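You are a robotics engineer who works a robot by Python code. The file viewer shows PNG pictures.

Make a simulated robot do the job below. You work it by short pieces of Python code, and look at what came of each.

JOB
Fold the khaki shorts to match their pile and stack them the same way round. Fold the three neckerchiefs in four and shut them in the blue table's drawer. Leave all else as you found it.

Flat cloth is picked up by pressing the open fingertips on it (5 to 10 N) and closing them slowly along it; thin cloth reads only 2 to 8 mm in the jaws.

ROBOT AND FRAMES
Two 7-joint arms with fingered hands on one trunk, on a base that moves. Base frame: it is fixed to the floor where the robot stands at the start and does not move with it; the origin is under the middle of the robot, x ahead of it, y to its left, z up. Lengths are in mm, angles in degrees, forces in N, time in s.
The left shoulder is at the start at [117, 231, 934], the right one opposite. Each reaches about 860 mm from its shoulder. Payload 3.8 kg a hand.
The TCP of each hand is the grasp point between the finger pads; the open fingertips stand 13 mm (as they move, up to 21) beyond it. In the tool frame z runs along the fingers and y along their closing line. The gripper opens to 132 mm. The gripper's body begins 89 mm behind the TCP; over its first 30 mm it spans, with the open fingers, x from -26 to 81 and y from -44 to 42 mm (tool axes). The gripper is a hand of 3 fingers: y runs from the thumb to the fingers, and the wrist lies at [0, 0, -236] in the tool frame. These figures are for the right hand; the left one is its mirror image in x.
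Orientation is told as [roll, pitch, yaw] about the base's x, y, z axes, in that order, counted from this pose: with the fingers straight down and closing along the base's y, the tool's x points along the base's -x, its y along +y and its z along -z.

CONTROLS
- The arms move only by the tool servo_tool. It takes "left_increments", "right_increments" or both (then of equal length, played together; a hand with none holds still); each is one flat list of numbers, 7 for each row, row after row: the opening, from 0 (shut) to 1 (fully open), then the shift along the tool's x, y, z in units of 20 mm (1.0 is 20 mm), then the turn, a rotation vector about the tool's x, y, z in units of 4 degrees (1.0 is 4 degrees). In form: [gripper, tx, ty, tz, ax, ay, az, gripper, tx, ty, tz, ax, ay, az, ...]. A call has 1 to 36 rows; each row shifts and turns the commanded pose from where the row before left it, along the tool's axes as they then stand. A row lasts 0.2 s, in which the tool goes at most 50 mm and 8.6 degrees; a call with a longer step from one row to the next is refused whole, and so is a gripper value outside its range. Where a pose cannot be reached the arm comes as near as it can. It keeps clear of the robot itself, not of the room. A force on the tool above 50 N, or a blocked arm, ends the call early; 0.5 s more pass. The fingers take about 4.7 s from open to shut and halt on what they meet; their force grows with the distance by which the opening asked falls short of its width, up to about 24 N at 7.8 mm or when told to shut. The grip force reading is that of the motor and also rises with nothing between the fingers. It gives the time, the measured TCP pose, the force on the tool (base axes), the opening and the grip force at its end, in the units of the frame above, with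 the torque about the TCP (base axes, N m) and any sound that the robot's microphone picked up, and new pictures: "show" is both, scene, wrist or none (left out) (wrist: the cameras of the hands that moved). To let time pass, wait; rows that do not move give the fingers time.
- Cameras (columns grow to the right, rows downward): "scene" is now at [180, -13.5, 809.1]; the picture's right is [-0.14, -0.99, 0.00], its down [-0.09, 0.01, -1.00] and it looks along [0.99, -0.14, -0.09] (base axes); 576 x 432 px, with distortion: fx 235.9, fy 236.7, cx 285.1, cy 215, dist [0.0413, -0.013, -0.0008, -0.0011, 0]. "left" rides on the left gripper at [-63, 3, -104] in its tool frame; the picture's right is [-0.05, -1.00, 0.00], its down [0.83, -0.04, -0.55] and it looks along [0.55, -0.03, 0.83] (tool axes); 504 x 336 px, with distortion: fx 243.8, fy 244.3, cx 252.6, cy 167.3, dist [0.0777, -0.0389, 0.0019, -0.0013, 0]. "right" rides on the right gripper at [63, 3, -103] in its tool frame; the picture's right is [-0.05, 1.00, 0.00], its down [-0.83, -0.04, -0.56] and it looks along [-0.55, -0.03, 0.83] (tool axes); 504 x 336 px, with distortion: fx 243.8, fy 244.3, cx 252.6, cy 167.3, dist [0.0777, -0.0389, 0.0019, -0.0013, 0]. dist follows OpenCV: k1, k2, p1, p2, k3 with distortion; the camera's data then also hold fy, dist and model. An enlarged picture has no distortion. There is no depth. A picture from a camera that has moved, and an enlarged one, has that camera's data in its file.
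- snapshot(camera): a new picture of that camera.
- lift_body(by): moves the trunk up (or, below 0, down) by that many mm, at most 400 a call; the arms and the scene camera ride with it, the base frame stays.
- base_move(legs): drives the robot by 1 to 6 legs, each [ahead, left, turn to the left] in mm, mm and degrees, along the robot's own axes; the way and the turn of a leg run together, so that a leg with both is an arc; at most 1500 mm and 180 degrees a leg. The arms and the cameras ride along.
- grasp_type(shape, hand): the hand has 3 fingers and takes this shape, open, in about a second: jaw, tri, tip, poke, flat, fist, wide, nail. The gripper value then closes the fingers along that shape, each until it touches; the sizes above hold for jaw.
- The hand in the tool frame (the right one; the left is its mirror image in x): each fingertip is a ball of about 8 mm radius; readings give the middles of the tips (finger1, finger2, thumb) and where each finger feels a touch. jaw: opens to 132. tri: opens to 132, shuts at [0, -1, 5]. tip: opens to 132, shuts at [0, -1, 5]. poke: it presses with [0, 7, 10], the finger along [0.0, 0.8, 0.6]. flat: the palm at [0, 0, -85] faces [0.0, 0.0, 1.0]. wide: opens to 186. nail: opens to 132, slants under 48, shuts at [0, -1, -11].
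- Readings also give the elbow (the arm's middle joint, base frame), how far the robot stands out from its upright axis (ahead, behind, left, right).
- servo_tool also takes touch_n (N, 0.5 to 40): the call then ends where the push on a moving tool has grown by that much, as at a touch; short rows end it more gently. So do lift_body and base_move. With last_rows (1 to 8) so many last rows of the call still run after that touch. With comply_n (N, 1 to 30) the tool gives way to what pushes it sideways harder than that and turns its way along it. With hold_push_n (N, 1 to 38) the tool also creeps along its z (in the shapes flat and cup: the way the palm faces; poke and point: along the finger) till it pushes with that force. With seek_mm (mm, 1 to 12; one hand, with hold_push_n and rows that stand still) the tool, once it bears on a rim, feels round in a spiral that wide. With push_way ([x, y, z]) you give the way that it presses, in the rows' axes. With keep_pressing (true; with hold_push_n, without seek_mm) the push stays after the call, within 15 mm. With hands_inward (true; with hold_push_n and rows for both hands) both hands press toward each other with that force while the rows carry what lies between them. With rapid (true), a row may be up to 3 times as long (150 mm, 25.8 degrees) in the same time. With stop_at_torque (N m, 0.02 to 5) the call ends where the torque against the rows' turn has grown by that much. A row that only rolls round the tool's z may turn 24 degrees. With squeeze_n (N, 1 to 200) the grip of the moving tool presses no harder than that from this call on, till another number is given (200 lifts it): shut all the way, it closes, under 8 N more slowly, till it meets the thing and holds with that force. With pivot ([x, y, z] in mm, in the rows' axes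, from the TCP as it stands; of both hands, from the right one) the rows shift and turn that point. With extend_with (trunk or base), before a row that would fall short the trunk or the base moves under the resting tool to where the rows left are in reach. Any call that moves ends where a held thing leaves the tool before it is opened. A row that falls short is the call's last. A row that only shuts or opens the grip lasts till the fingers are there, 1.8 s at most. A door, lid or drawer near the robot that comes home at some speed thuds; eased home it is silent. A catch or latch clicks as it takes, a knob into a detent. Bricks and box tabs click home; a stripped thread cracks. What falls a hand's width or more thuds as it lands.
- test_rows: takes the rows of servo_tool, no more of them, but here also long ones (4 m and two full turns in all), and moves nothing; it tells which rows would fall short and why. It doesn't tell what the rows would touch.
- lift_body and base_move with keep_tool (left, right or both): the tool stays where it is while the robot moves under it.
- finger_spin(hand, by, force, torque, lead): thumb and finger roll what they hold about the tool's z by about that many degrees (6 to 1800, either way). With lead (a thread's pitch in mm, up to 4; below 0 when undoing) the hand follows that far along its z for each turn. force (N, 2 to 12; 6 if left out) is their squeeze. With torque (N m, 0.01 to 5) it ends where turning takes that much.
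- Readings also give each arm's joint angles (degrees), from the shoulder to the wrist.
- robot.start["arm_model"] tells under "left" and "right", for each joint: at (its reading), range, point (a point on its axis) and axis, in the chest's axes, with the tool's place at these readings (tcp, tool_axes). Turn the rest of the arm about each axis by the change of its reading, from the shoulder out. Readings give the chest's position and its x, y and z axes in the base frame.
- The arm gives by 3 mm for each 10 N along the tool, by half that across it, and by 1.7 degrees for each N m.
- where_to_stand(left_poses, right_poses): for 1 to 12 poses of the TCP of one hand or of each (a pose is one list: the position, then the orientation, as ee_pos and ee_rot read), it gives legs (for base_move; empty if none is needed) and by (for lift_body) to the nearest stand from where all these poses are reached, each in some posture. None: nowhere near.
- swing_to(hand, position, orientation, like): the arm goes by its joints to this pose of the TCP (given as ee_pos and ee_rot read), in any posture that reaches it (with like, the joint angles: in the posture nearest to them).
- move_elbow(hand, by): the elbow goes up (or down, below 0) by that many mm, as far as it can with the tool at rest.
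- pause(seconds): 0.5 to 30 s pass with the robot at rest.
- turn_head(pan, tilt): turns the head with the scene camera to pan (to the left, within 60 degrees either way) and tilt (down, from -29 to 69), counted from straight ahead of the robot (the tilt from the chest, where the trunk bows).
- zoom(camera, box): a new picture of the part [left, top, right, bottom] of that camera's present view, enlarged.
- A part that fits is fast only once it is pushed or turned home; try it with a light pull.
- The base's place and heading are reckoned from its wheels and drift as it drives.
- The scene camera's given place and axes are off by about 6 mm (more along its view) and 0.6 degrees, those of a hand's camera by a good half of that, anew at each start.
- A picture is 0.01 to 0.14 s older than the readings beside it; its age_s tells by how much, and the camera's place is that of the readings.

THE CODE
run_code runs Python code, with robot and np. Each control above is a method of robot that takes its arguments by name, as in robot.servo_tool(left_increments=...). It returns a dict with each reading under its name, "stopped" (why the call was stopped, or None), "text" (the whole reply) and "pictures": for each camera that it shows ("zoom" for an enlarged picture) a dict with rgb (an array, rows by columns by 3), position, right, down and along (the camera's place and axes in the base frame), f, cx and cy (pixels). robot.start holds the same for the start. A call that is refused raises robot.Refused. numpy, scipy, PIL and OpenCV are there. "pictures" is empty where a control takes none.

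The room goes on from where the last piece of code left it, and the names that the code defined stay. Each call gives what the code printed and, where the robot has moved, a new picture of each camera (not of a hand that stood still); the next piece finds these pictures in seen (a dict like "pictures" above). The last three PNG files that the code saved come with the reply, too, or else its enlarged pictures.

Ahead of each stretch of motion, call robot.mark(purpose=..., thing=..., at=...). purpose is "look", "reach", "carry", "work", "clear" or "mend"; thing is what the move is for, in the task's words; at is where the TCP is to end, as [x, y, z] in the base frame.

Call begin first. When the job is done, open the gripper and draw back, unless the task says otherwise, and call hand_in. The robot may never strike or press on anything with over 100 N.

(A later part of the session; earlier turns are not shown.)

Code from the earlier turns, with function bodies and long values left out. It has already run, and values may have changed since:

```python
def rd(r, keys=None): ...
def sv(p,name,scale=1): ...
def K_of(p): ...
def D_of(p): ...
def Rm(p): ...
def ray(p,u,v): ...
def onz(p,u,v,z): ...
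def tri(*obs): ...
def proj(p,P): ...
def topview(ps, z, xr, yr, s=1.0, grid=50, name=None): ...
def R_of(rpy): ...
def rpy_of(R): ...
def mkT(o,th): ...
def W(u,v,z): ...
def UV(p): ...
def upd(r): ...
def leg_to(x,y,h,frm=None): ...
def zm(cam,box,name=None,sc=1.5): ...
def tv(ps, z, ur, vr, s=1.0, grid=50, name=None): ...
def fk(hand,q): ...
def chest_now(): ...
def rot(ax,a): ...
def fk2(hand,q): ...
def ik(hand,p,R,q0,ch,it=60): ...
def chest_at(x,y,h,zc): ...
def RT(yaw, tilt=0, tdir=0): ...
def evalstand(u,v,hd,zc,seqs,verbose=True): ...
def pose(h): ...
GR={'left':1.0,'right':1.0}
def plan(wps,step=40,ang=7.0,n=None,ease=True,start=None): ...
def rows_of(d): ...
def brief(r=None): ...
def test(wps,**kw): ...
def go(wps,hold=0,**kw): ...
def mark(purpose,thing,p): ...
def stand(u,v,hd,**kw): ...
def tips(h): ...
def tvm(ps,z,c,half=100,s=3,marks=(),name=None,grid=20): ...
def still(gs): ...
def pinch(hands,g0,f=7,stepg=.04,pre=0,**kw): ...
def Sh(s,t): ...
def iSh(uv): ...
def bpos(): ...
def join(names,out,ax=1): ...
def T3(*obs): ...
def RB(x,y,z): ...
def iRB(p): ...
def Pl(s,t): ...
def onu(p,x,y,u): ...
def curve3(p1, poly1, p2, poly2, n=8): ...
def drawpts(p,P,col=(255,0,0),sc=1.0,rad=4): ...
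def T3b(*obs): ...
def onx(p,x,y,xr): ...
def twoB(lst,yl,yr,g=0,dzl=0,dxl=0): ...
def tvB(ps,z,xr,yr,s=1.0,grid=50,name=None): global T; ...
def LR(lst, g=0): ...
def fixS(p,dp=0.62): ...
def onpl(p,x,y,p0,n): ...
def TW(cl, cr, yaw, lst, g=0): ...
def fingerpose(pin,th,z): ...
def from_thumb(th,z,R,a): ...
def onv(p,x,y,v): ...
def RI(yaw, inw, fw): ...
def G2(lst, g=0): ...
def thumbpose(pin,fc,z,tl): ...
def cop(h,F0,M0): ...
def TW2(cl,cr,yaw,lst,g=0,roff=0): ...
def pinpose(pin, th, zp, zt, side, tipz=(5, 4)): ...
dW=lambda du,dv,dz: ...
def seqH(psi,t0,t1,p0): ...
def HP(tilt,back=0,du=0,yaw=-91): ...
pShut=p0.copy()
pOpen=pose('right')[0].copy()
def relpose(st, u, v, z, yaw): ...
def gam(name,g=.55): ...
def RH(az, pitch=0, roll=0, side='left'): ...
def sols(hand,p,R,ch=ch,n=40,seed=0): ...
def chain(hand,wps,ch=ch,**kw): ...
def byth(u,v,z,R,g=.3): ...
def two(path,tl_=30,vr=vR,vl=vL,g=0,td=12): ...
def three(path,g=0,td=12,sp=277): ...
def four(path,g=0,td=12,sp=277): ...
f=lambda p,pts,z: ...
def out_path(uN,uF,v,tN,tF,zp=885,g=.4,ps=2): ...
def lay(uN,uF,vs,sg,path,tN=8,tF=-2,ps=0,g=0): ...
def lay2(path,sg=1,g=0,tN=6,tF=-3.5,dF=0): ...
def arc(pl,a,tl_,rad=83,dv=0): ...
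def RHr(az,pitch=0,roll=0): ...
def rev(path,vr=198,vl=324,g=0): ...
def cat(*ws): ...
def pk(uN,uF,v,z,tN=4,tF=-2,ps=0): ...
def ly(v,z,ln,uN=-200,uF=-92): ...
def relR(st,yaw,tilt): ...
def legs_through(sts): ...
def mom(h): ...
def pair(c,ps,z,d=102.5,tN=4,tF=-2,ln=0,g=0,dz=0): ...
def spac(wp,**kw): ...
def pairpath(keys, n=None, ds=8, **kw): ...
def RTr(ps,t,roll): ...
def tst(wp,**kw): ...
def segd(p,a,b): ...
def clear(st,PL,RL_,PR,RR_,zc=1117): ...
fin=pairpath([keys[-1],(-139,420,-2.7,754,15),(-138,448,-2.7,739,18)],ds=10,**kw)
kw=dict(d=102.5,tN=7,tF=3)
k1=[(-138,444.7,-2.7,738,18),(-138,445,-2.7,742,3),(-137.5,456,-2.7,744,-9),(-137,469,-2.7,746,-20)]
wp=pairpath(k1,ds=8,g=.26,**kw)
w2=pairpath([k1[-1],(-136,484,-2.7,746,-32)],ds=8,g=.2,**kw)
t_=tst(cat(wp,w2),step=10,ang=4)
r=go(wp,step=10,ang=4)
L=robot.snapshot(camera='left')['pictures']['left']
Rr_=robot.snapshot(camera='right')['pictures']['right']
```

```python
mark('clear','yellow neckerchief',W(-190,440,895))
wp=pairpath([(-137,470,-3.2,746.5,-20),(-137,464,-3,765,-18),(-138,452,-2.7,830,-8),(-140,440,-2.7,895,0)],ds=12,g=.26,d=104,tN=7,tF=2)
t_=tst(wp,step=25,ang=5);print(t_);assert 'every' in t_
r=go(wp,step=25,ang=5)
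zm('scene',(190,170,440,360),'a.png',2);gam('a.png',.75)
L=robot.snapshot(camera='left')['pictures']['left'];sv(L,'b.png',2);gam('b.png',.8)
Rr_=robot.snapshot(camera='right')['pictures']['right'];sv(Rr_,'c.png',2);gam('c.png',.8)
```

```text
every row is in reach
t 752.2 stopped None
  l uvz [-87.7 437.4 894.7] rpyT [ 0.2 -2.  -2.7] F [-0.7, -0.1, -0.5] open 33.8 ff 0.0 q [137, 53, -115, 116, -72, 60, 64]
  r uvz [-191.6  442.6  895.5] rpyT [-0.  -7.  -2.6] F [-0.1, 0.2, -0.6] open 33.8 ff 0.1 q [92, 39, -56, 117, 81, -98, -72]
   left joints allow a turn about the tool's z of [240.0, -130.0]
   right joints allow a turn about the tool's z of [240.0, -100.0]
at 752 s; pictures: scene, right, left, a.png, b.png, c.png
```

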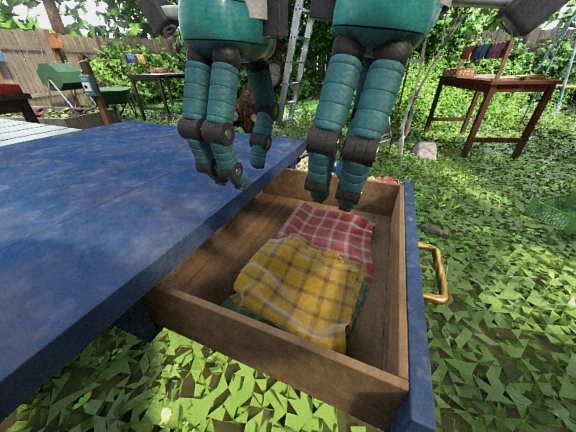

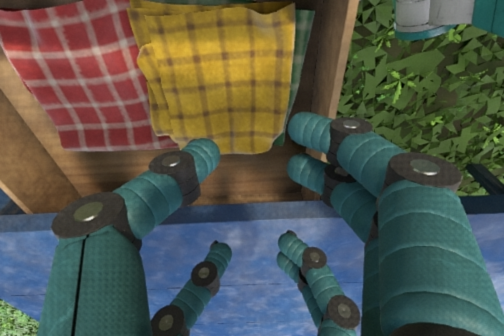

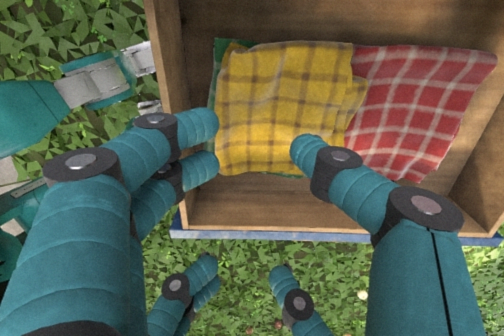

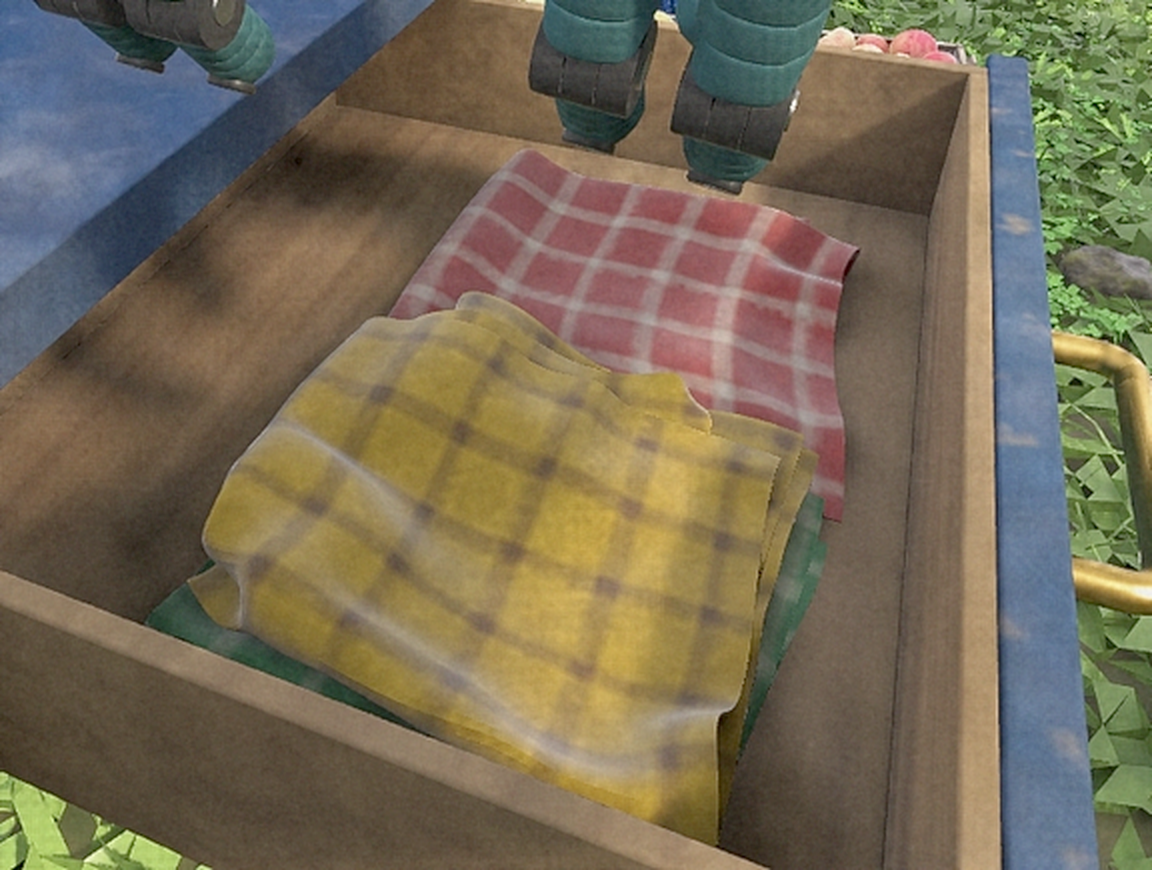

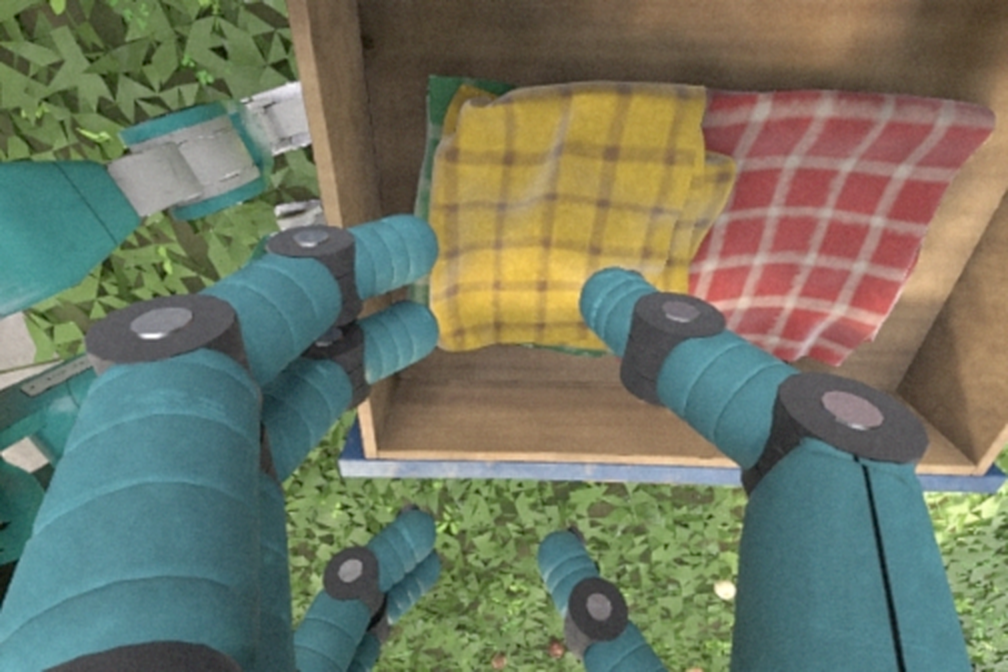

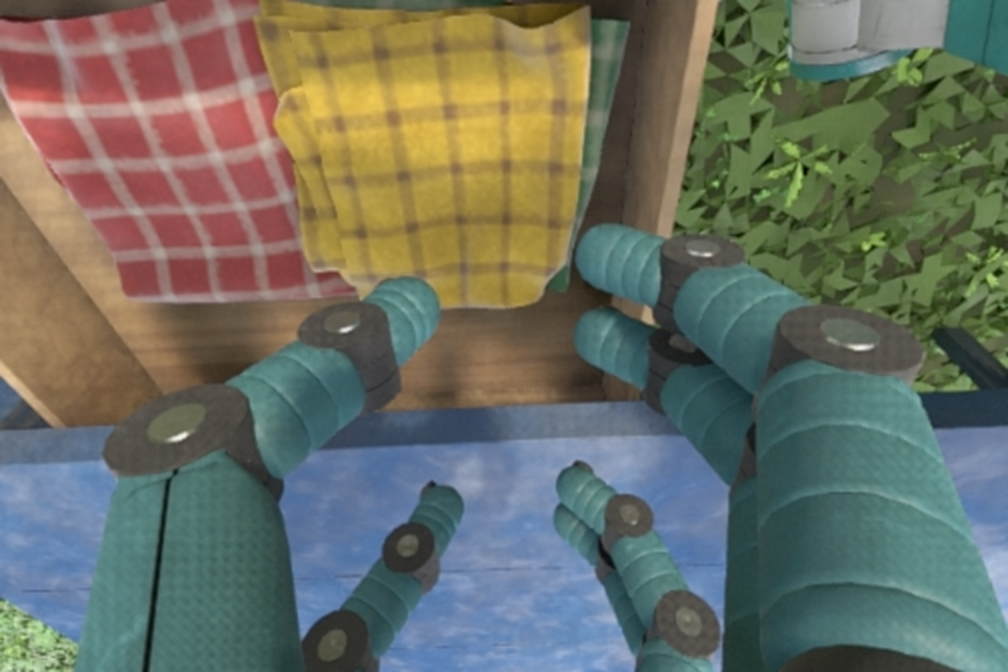

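```python
ZL=zm('left',(190,20,400,190));ZR=zm('right',(110,0,330,165));ZS=fixS(zm('scene',(215,215,385,345)),.4)
tv(ZL,718,(-280,-20),(270,540),s=3.5,grid=20,name='a.png');gam('a.png',.8)
tv(ZR,718,(-280,-20),(270,540),s=3.5,grid=20,name='b.png');gam('b.png',.8)
sv(ZS,'c.png',2);gam('c.png',.75)
```

```text
at 752 s; pictures: a.png, b.png, c.png
```

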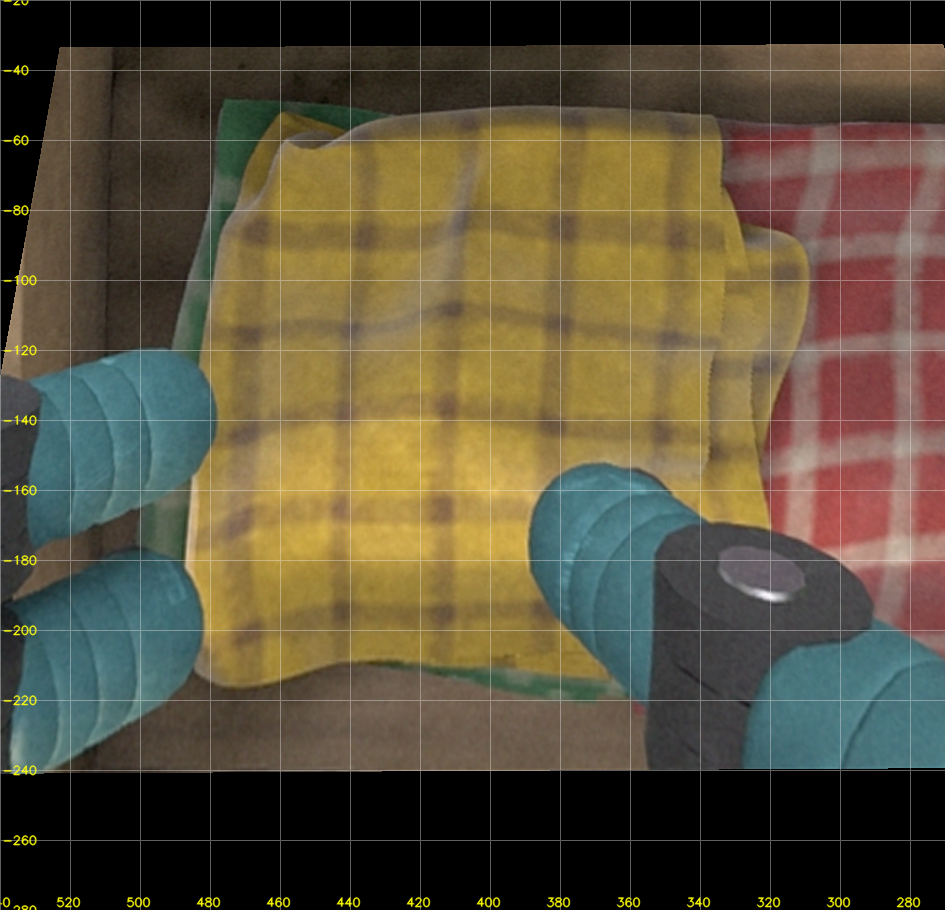

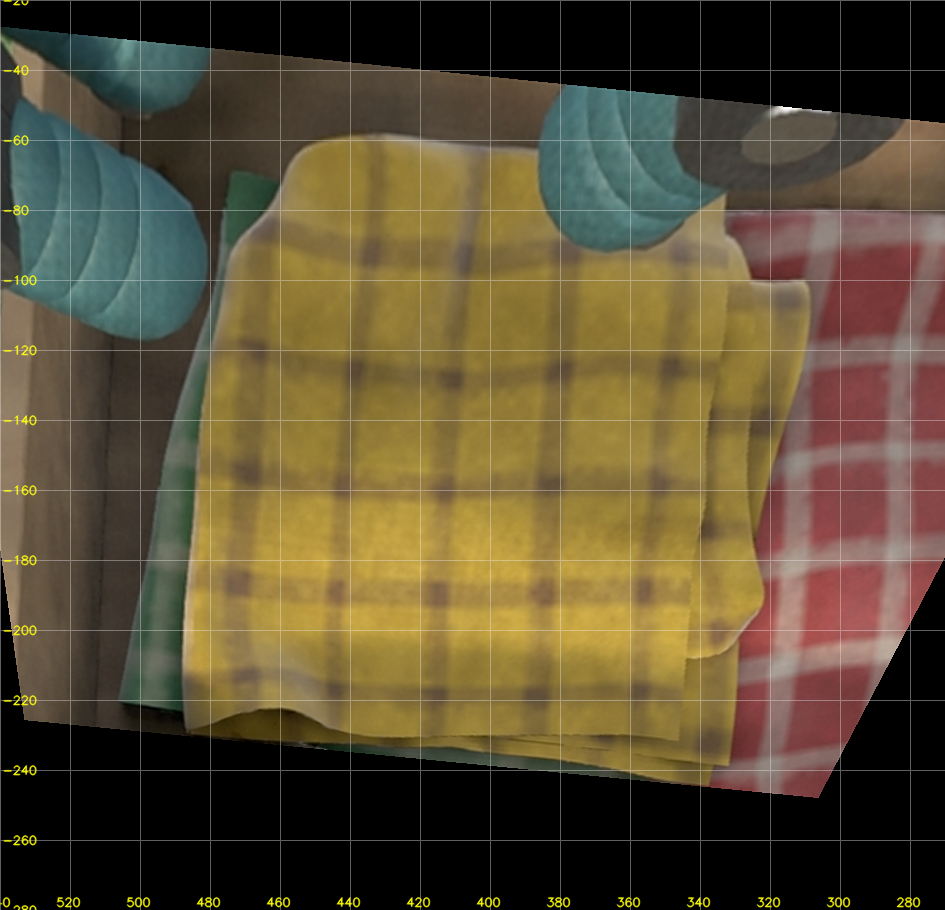

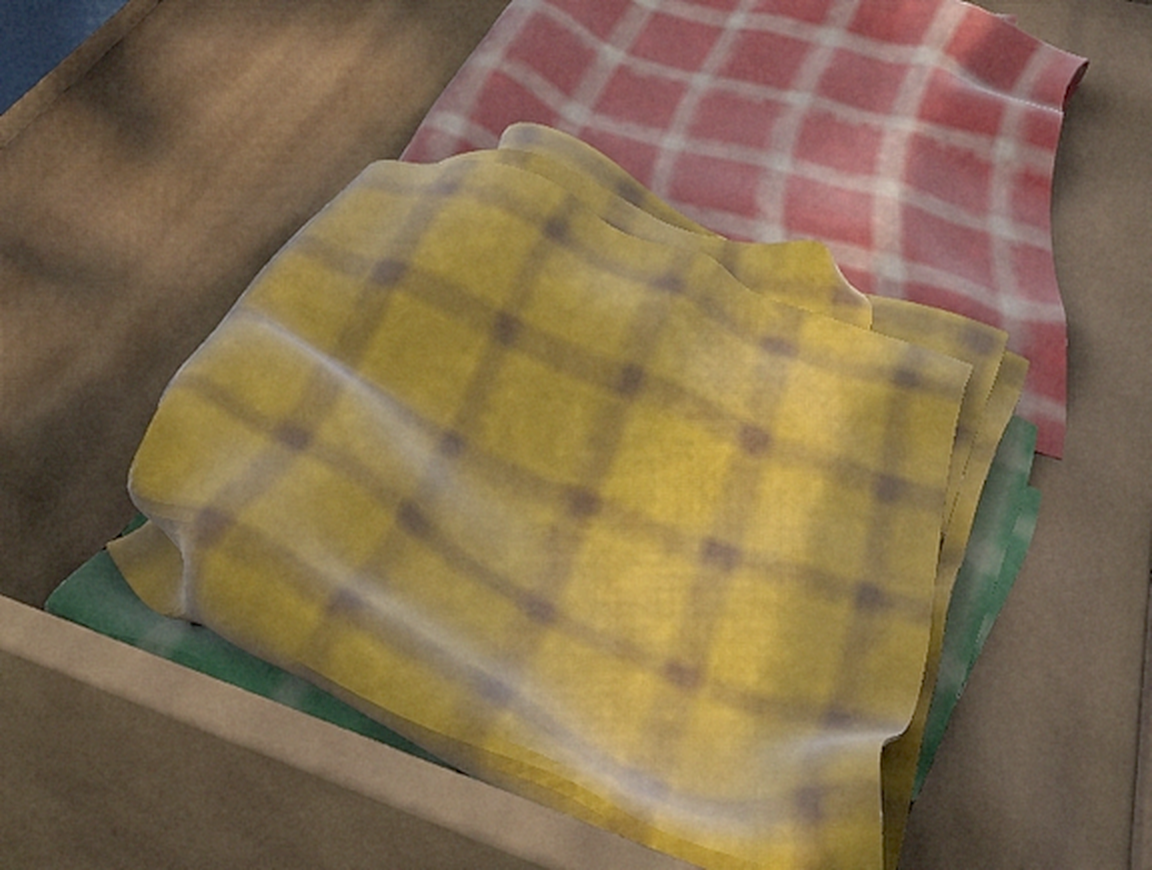

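```python
def tri_tv(pa,qa,pb,qb,z):
    A=np.array(pa['position']);B=np.array(pb['position']);da=W(*qa,z)-A;db=W(*qb,z)-B
    t=np.linalg.lstsq(np.c_[da,-db],B-A,rcond=None)[0];return UV((A+t[0]*da+B+t[1]*db)/2)
for a,b in [((-48,477),(-69,474)),((-87,435),(-92,433)),((-85,379),(-92,378)),((-108,410),(-127,410)),((-165,414),(-189,414))]: print(tri_tv(ZL,a,ZR,b,718))
S=robot.snapshot(camera='scene')['pictures']['scene'];Sx=fixS(S,.4)
ZH=fixS(zm('scene',(395,220,475,320),'a.png',2),.4)
print('bar',f(Sx,[(872,497),(892,597)],718),f(Sx,[(872,497),(892,597)],725),'panel top outer',f(Sx,[(826,367),(868,850)],765))
Rp=RT(-2.7,12,-2.7);e=np.array([np.cos(np.radians(-2.7)),np.sin(np.radians(-2.7))])
c=np.array([-385,306.])
wp={'right':[(W(-300,380,885),RT(-2.7,9,-2.7),0),(W(-385,320,810),Rp,0),(W(*c,708),Rp,0)],'left':[(W(-30,480,915),RT(-15,0,0),.6),(W(30,520,930),RT(-30,0,0),.6),(W(70,545,935),RT(-40,0,0),.6)]}
w2={'right':[(W(*(c+e*330),708),Rp,0)],'left':[wp['left'][-1]]}
print(tst(cat(wp,w2),step=30))
evalstand(*bpos(),1116,{'right':[(W(*(c+e*s),708),Rp) for s in(0,150,320)],'left':[wp['left'][-1][:2]]})
```

```text
[-50.  478.4 692.3]
[-88.3 433.8 712.3]
[-86.8 376.6 709.8]
[-114.8  407.1  694.3]
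[-180.1  410.7  687.1]
bar [[-344.0, 268.0], [-339.0, 376.0]] [[-341.0, 279.0], [-336.0, 384.0]] panel top outer [[-311.0, 116.0], [-288.0, 546.0]]
every row is in reach
  r rel [ 488. -225.  708.] ext 443 err 0.0 0.0 [  63.   64.  -56.  100.   75.  -68. -118.] elb [-675.  472. 1006.]
  r rel [526. -80. 708.] ext 489 err 0.0 0.0 [  75.   42.  -61.   88.   69.  -74. -108.] elb [-553.  426.  975.]
  r rel [570.  85. 708.] ext 584 err 0.1 0.0 [  88.   13.  -63.   52.   68.  -72. -112.] elb [-374.  434.  987.]
  l rel [350. 270. 935.] ext 282 err 0.0 0.0 [ 144.   95. -120.  137.  -77.   72.   10.] elb [ 270.  751. 1255.]
at 752 s; pictures: scene, a.png
```

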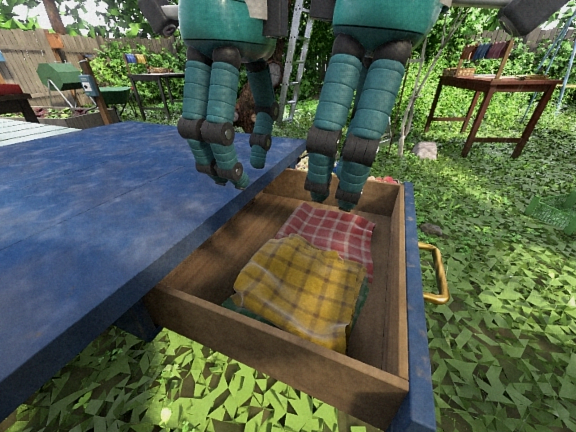

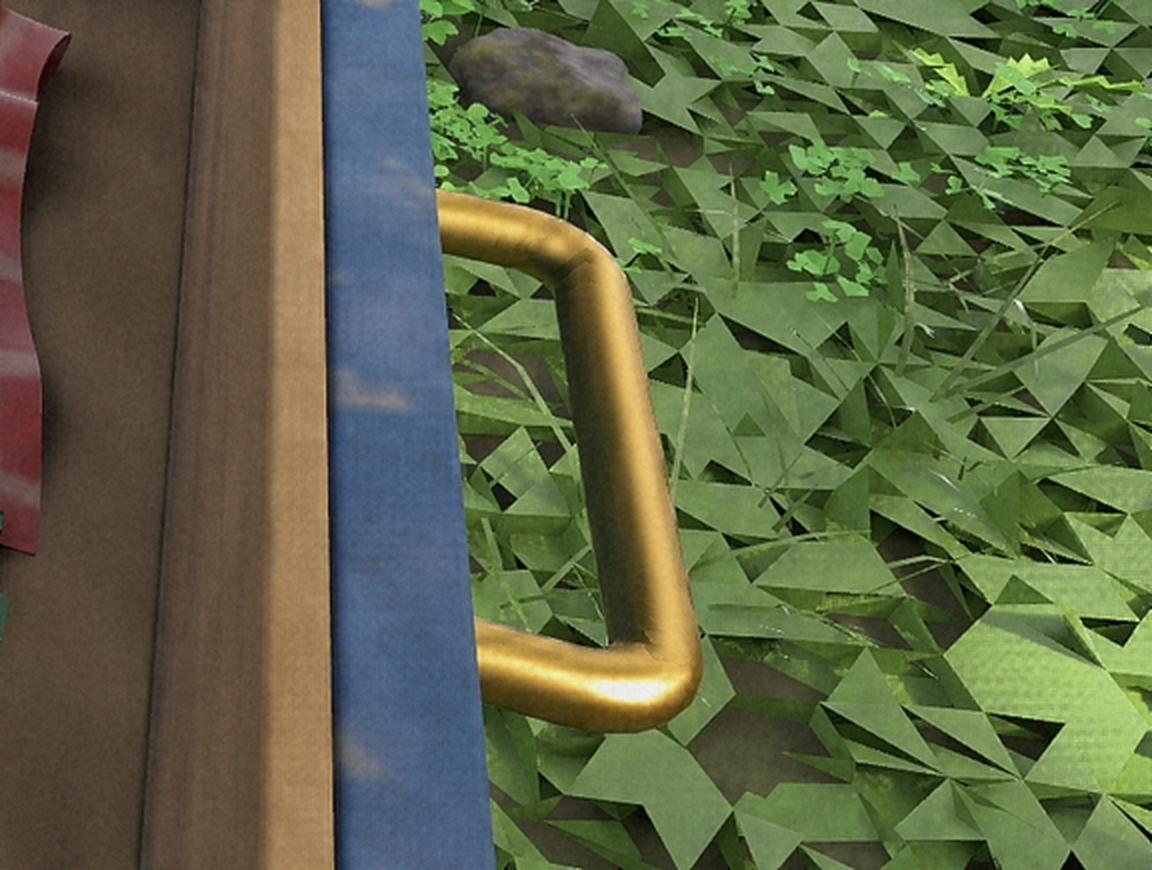

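```python
mark('reach','blue table drawer handle',W(*c,708))
wp['left']=[(W(-20,445,915),RT(-18,0,0),.8),(W(45,445,930),RT(-35,0,0),.8),(W(80,445,935),RT(-45,0,0),.8)]
t_=tst(wp,step=32);print(t_);assert 'every' in t_
r=go(wp,step=32)
Rr_=robot.snapshot(camera='right')['pictures']['right'];sv(Rr_,'c.png',2)
S=robot.snapshot(camera='scene')['pictures']['scene'];Sx=fixS(S,.4)
ZH=fixS(zm('scene',(380,190,520,320),'a.png',2),.4)
print([UV(t).tolist() for t in tips('right')])
```

```text
every row is in reach
t 755.2 stopped None
  l uvz [ 80.1 445.1 934.9] rpyT [ -0.1   0.3 -45.1] F [-1.1, 0.0, -0.5] open 103.8 ff 0.1 q [135, 82, -114, 116, -72, 71, -5]
  r uvz [-385.   305.8  707.3] rpyT [ -0.  -12.   -2.6] F [0.1, 0.4, -0.2] open 0.0 ff 2.9 q [62, 62, -54, 100, 74, -70, -118]
   left joints allow a turn about the tool's z of [170.0, -180.0]
   right joints allow a turn about the tool's z of [330.0, -50.0]
[[-395.4, 309.2, 701.1], [-372.4, 309.7, 705.8], [-384.8, 299.4, 705.8]]
at 755 s; pictures: scene, right, left, c.png, a.png
```

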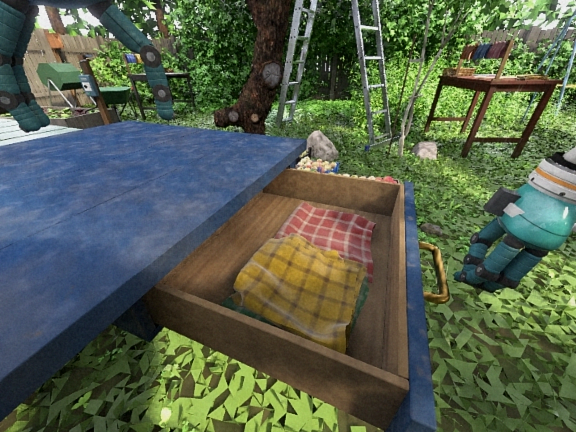

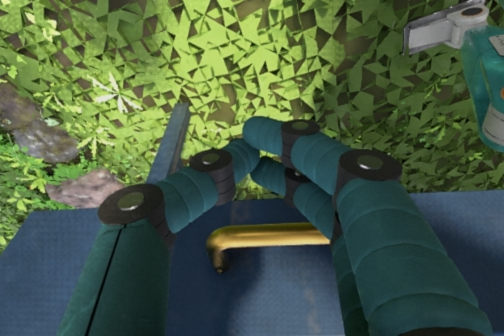

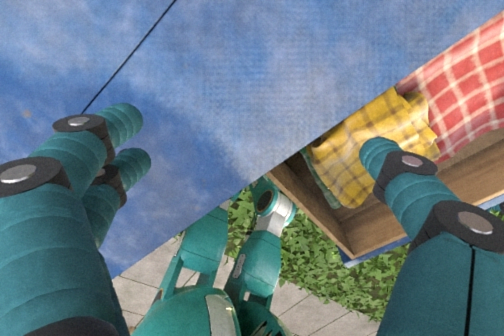

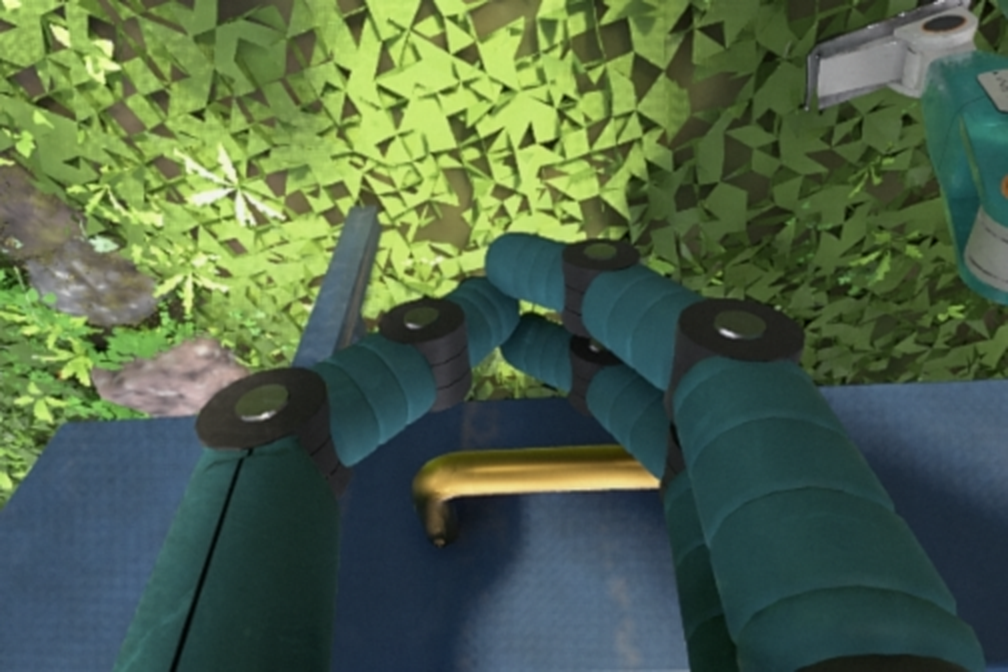

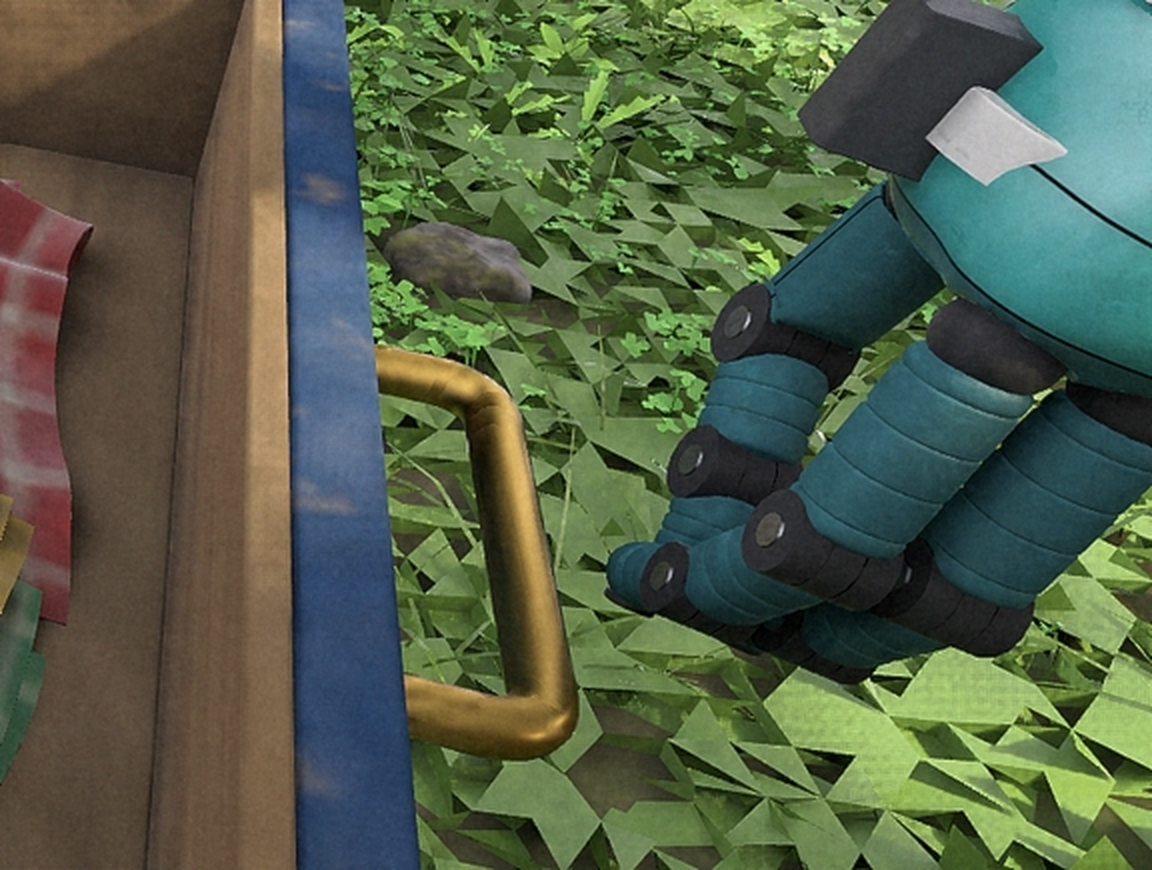

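```python
barc,er=T3((Rr_,432/2,480/2),(ZH,492/2,405/2));print(barc,er,'bar mid',onz(Rr_,600/2,467/2,barc[2]),UV(onz(Rr_,600/2,467/2,barc[2])))
print(np.linalg.norm(pShut-pOpen))
assert 708<barc[2]<735
zP=barc[2]-12
gap=barc[0]+2-5.5-(-385+22)
print('gap',gap)
s1=gap+289-35
mark('work','blue table drawer',W(*(c+e*(gap+289)),zP))
wp={'right':[(W(*(c+e*max(gap-2,5)),zP),Rp,0)]}
d1=plan(wp,step=12)['right']
st=d1[-1]
ss=np.r_[np.cumsum([4,6,9,13,17]),]+max(gap-2,5)
ss=list(ss)+list(np.linspace(ss[-1],s1-20,10)[1:])+[s1-8,s1]
path=d1+[(W(*(c+e*s),zP),Rp,0) for s in ss]
print(np.round(ss))
rows=rows_of(path);print(robot.test_rows(right_increments=rows)['text'].split('\n')[0])
```

```text
[-340.4  281.9  724.8] [1.7, 1.7] bar mid [454.04069571  68.02858918 724.8       ] [-339.3  329.3  724.8]
289.376381206207
gap 19.100000000000023
[ 21.  27.  36.  49.  66.  87. 108. 128. 149. 170. 191. 212. 232. 253.
 265. 273.]
every row is in reach
at 755 s; pictures: scene
```

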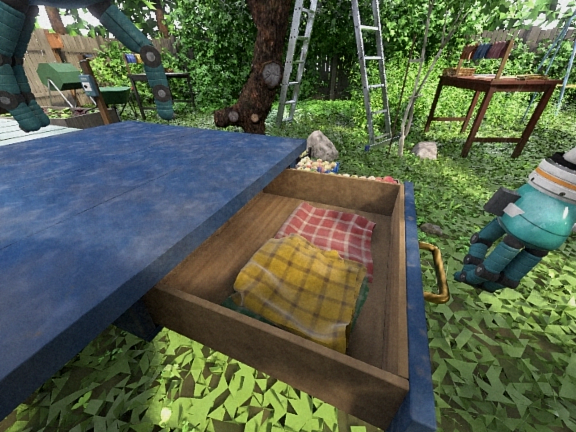

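```python
zP=709.5
path=plan({'right':[(W(*(c+e*(gap-2)),zP),Rp,0)]},step=10)['right']+[(W(*(c+e*s),zP),Rp,0) for s in ss]
r=upd(robot.servo_tool(right_increments=rows_of(path)));brief(r)
zm('scene',(200,160,420,325),'a.png',2);gam('a.png',.75)
Rr_=robot.snapshot(camera='right')['pictures']['right'];sv(Rr_,'c.png',2)
```

```text
t 759.1 stopped None
  l uvz [ 79.7 445.2 935.1] rpyT [  0.    0.2 -45. ] F [-1.0, 0.0, -0.3] open 103.8 ff 0.0 q [135, 82, -114, 116, -72, 71, -5]
  r uvz [-116.8  293.5  708. ] rpyT [  0.1 -11.7  -2.4] F [-6.6, 3.6, -1.8] open 0.0 ff 2.3 q [82, 21, -60, 65, 65, -75, -109]
   right_touch [None, [-17.4, 23.3, -8.2], None]
   right joints allow a turn about the tool's z of [320.0, -60.0]
at 759 s; pictures: scene, right, a.png, c.png
```

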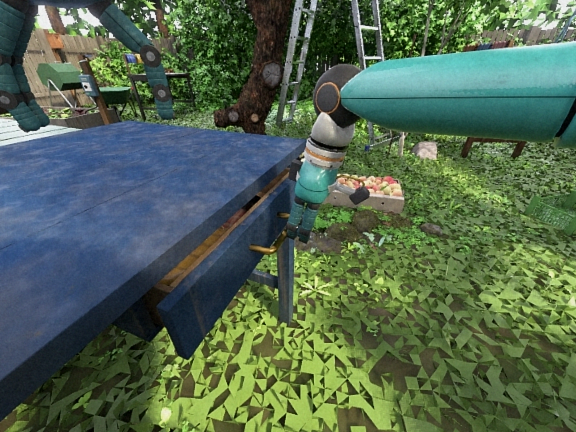

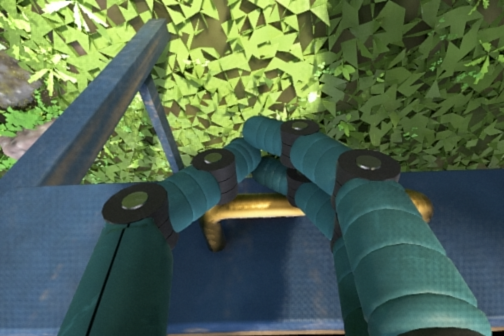

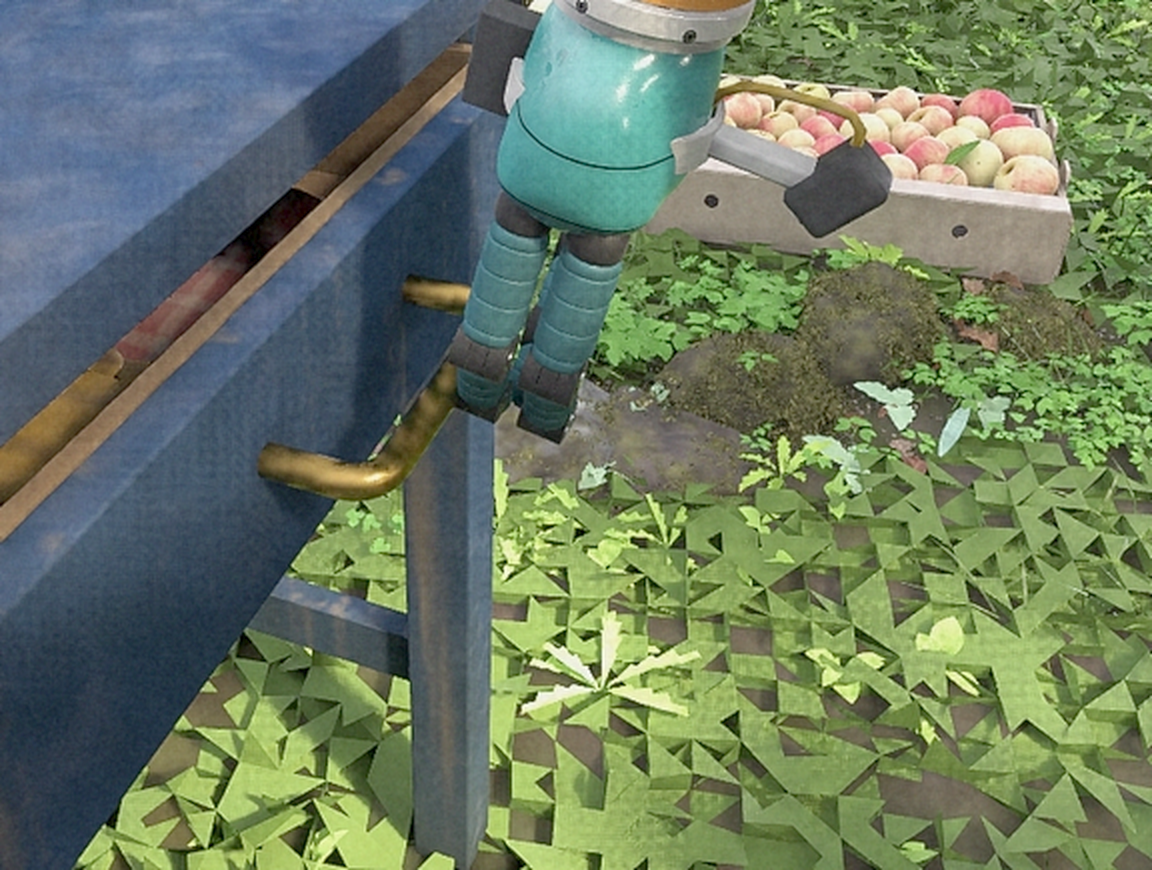

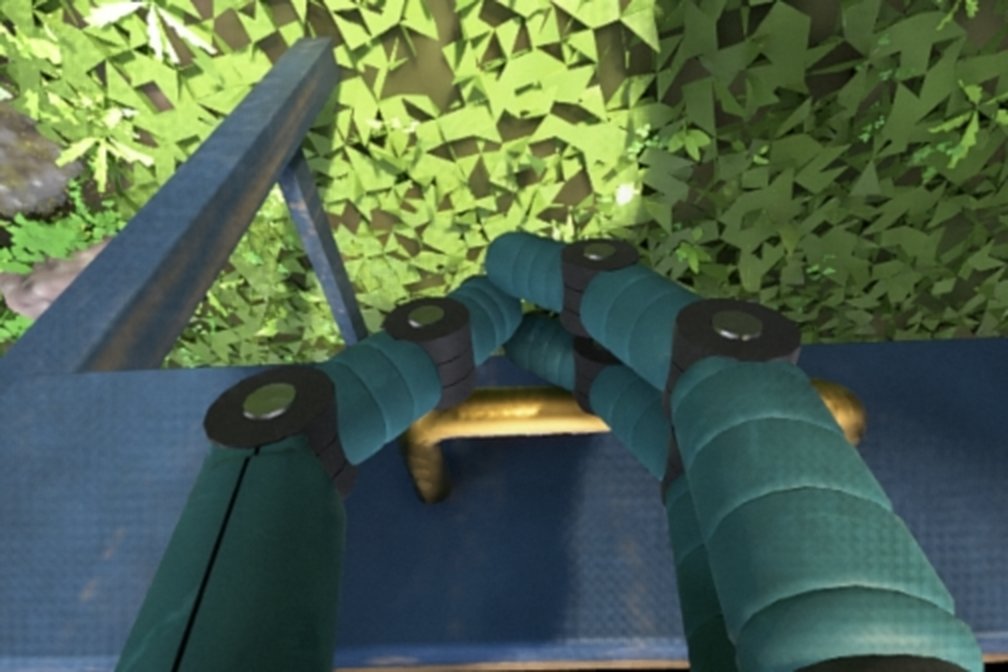

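```python
p0=pose('right')[0]
r=go({'right':[(p0+dW(e[0]*56,e[1]*56,0),pose('right')[1],0)]},step=4,ease=False,touch_n=9)
print('moved',np.linalg.norm(pose('right')[0]-p0).round(1),r['text'][-400:])
zm('scene',(130,160,350,325),'a.png',2);gam('a.png',.7)
Rr_=robot.snapshot(camera='right')['pictures']['right'];sv(Rr_,'c.png',2)
```

```text
t 762.3 stopped stopped in row 14 (right hand): the force on the tool changed by as much as was asked; the commanded pose now lies on the row's line, as far along as the tool got
  l uvz [ 79.9 445.5 935.1] rpyT [  0.    0.2 -45. ] F [-0.7, 0.1, -0.9] open 103.8 ff 0.1 q [135, 82, -114, 116, -72, 71, -5]
  r uvz [-74.6 290.9 707.4] rpyT [  0.1 -11.5  -2. ] F [-3.0, 2.5, -1.2] open 0.0 ff 3.1 q [86, 13, -60, 52, 65, -74, -113]
   right_touch [None, [-19.1, 22.8, -9.7], None]
   right joints allow a turn about the tool's z of [320.0, -60.0]
   heard thud
   stopped in row 14 (right hand) the force on the tool changed by as much as was asked; the commanded pose now lies on the row's line, as far along as the tool got
moved 42.3  [651.6, 534.0, -92.7]
stands out: [620.0, 280.0, 550.0, 310.0]
chest position: [648.5, 506.3, 1117.1]
chest axes: [[-0.0441, -0.9282, -0.3694], [0.9989, -0.0476, 0.0005], [-0.018, -0.369, 0.9293]]
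head pan, tilt: [7.9, 31.9]
heard: thud
stopped in row 14 (right hand): the force on the tool changed by as much as was asked; the commanded pose now lies on the row's line, as far along as the tool got
at 762 s; pictures: scene, right, a.png, c.png
```

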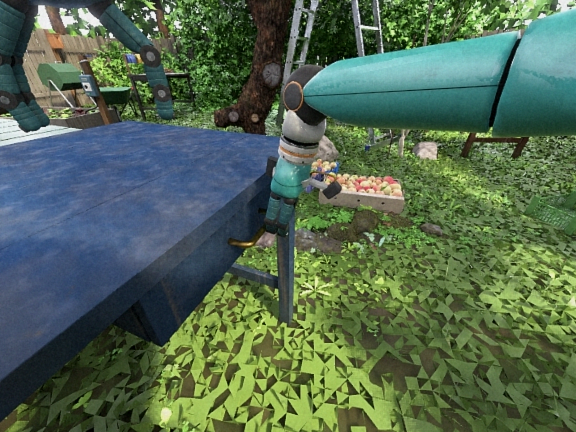

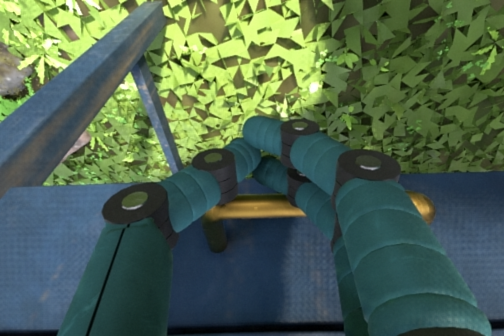

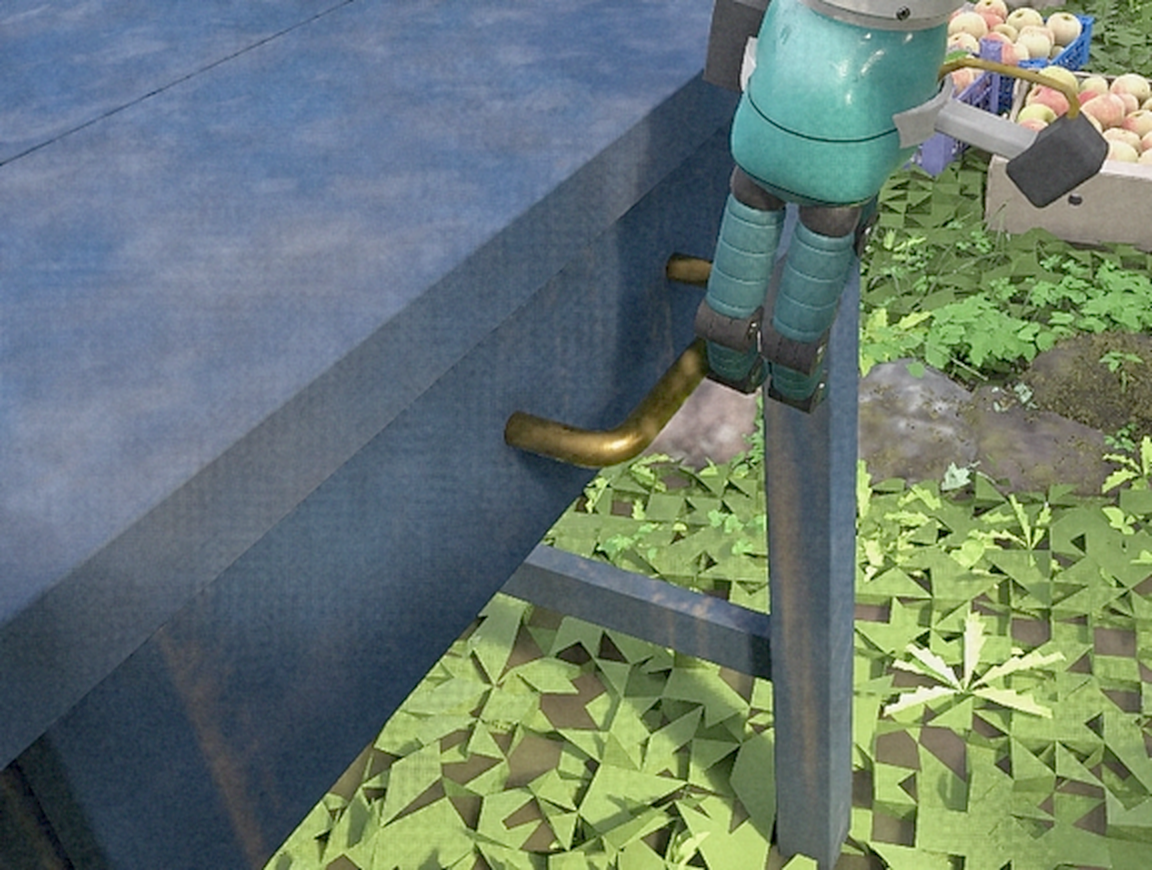

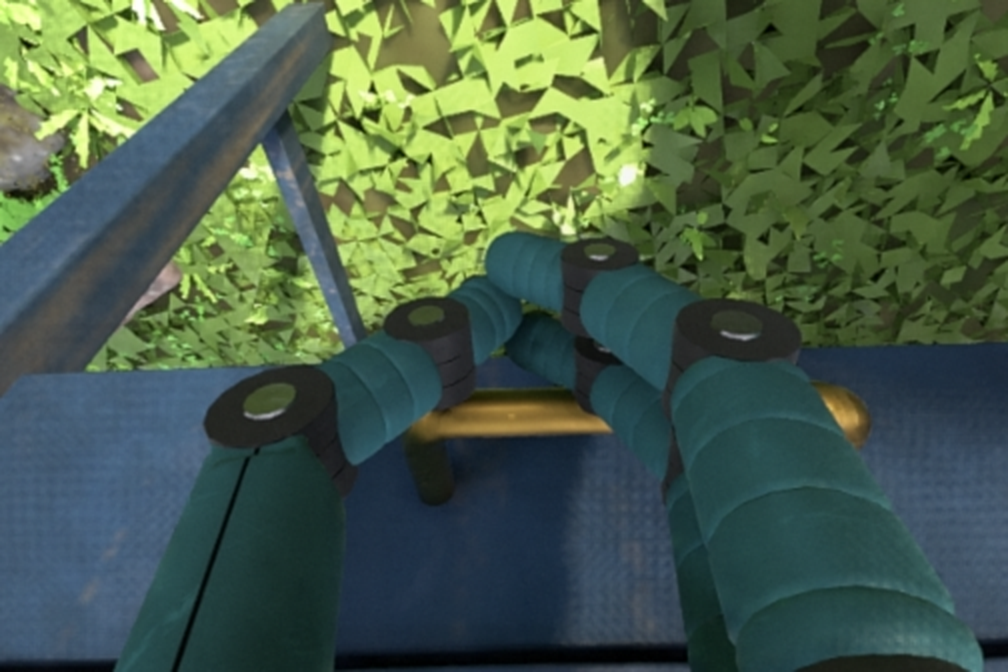

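```python
mark('clear','blue table drawer',W(-380,380,860))
p0,R0=pose('right')
wp={'right':[(p0+dW(-50,3,6),R0,0),(W(-230,325,775),RT(-20,8,-20),.8),(W(-380,380,860),RT(-45,0,0),.8)]}
t_=tst(wp,step=32);print(t_);assert 'every' in t_
r=go(wp,step=32)
ZH=fixS(zm('scene',(100,140,340,360),'a.png',2),.4);gam('a.png',.65)
S=robot.snapshot(camera='scene')['pictures']['scene'];Sx=fixS(S,.4);sv(S,'b.png',2)
Rr_=robot.snapshot(camera='right')['pictures']['right'];sv(Rr_,'c.png',2)
```

```text
every row is in reach
t 765.3 stopped None
  l uvz [ 80.1 445.2 934.7] rpyT [ -0.1   0.3 -45. ] F [-0.6, 0.4, -0.6] open 103.8 ff 0.1 q [134, 82, -114, 116, -72, 71, -5]
  r uvz [-378.3  385.4  860.2] rpyT [  0.3  -0.3 -45.8] F [-0.2, 0.1, -0.4] open 103.4 ff 0.1 q [72, 65, -45, 124, 82, -99, -51]
   right joints allow a turn about the tool's z of [220.0, -120.0]
at 765 s; pictures: scene, right, a.png, b.png, c.png
```

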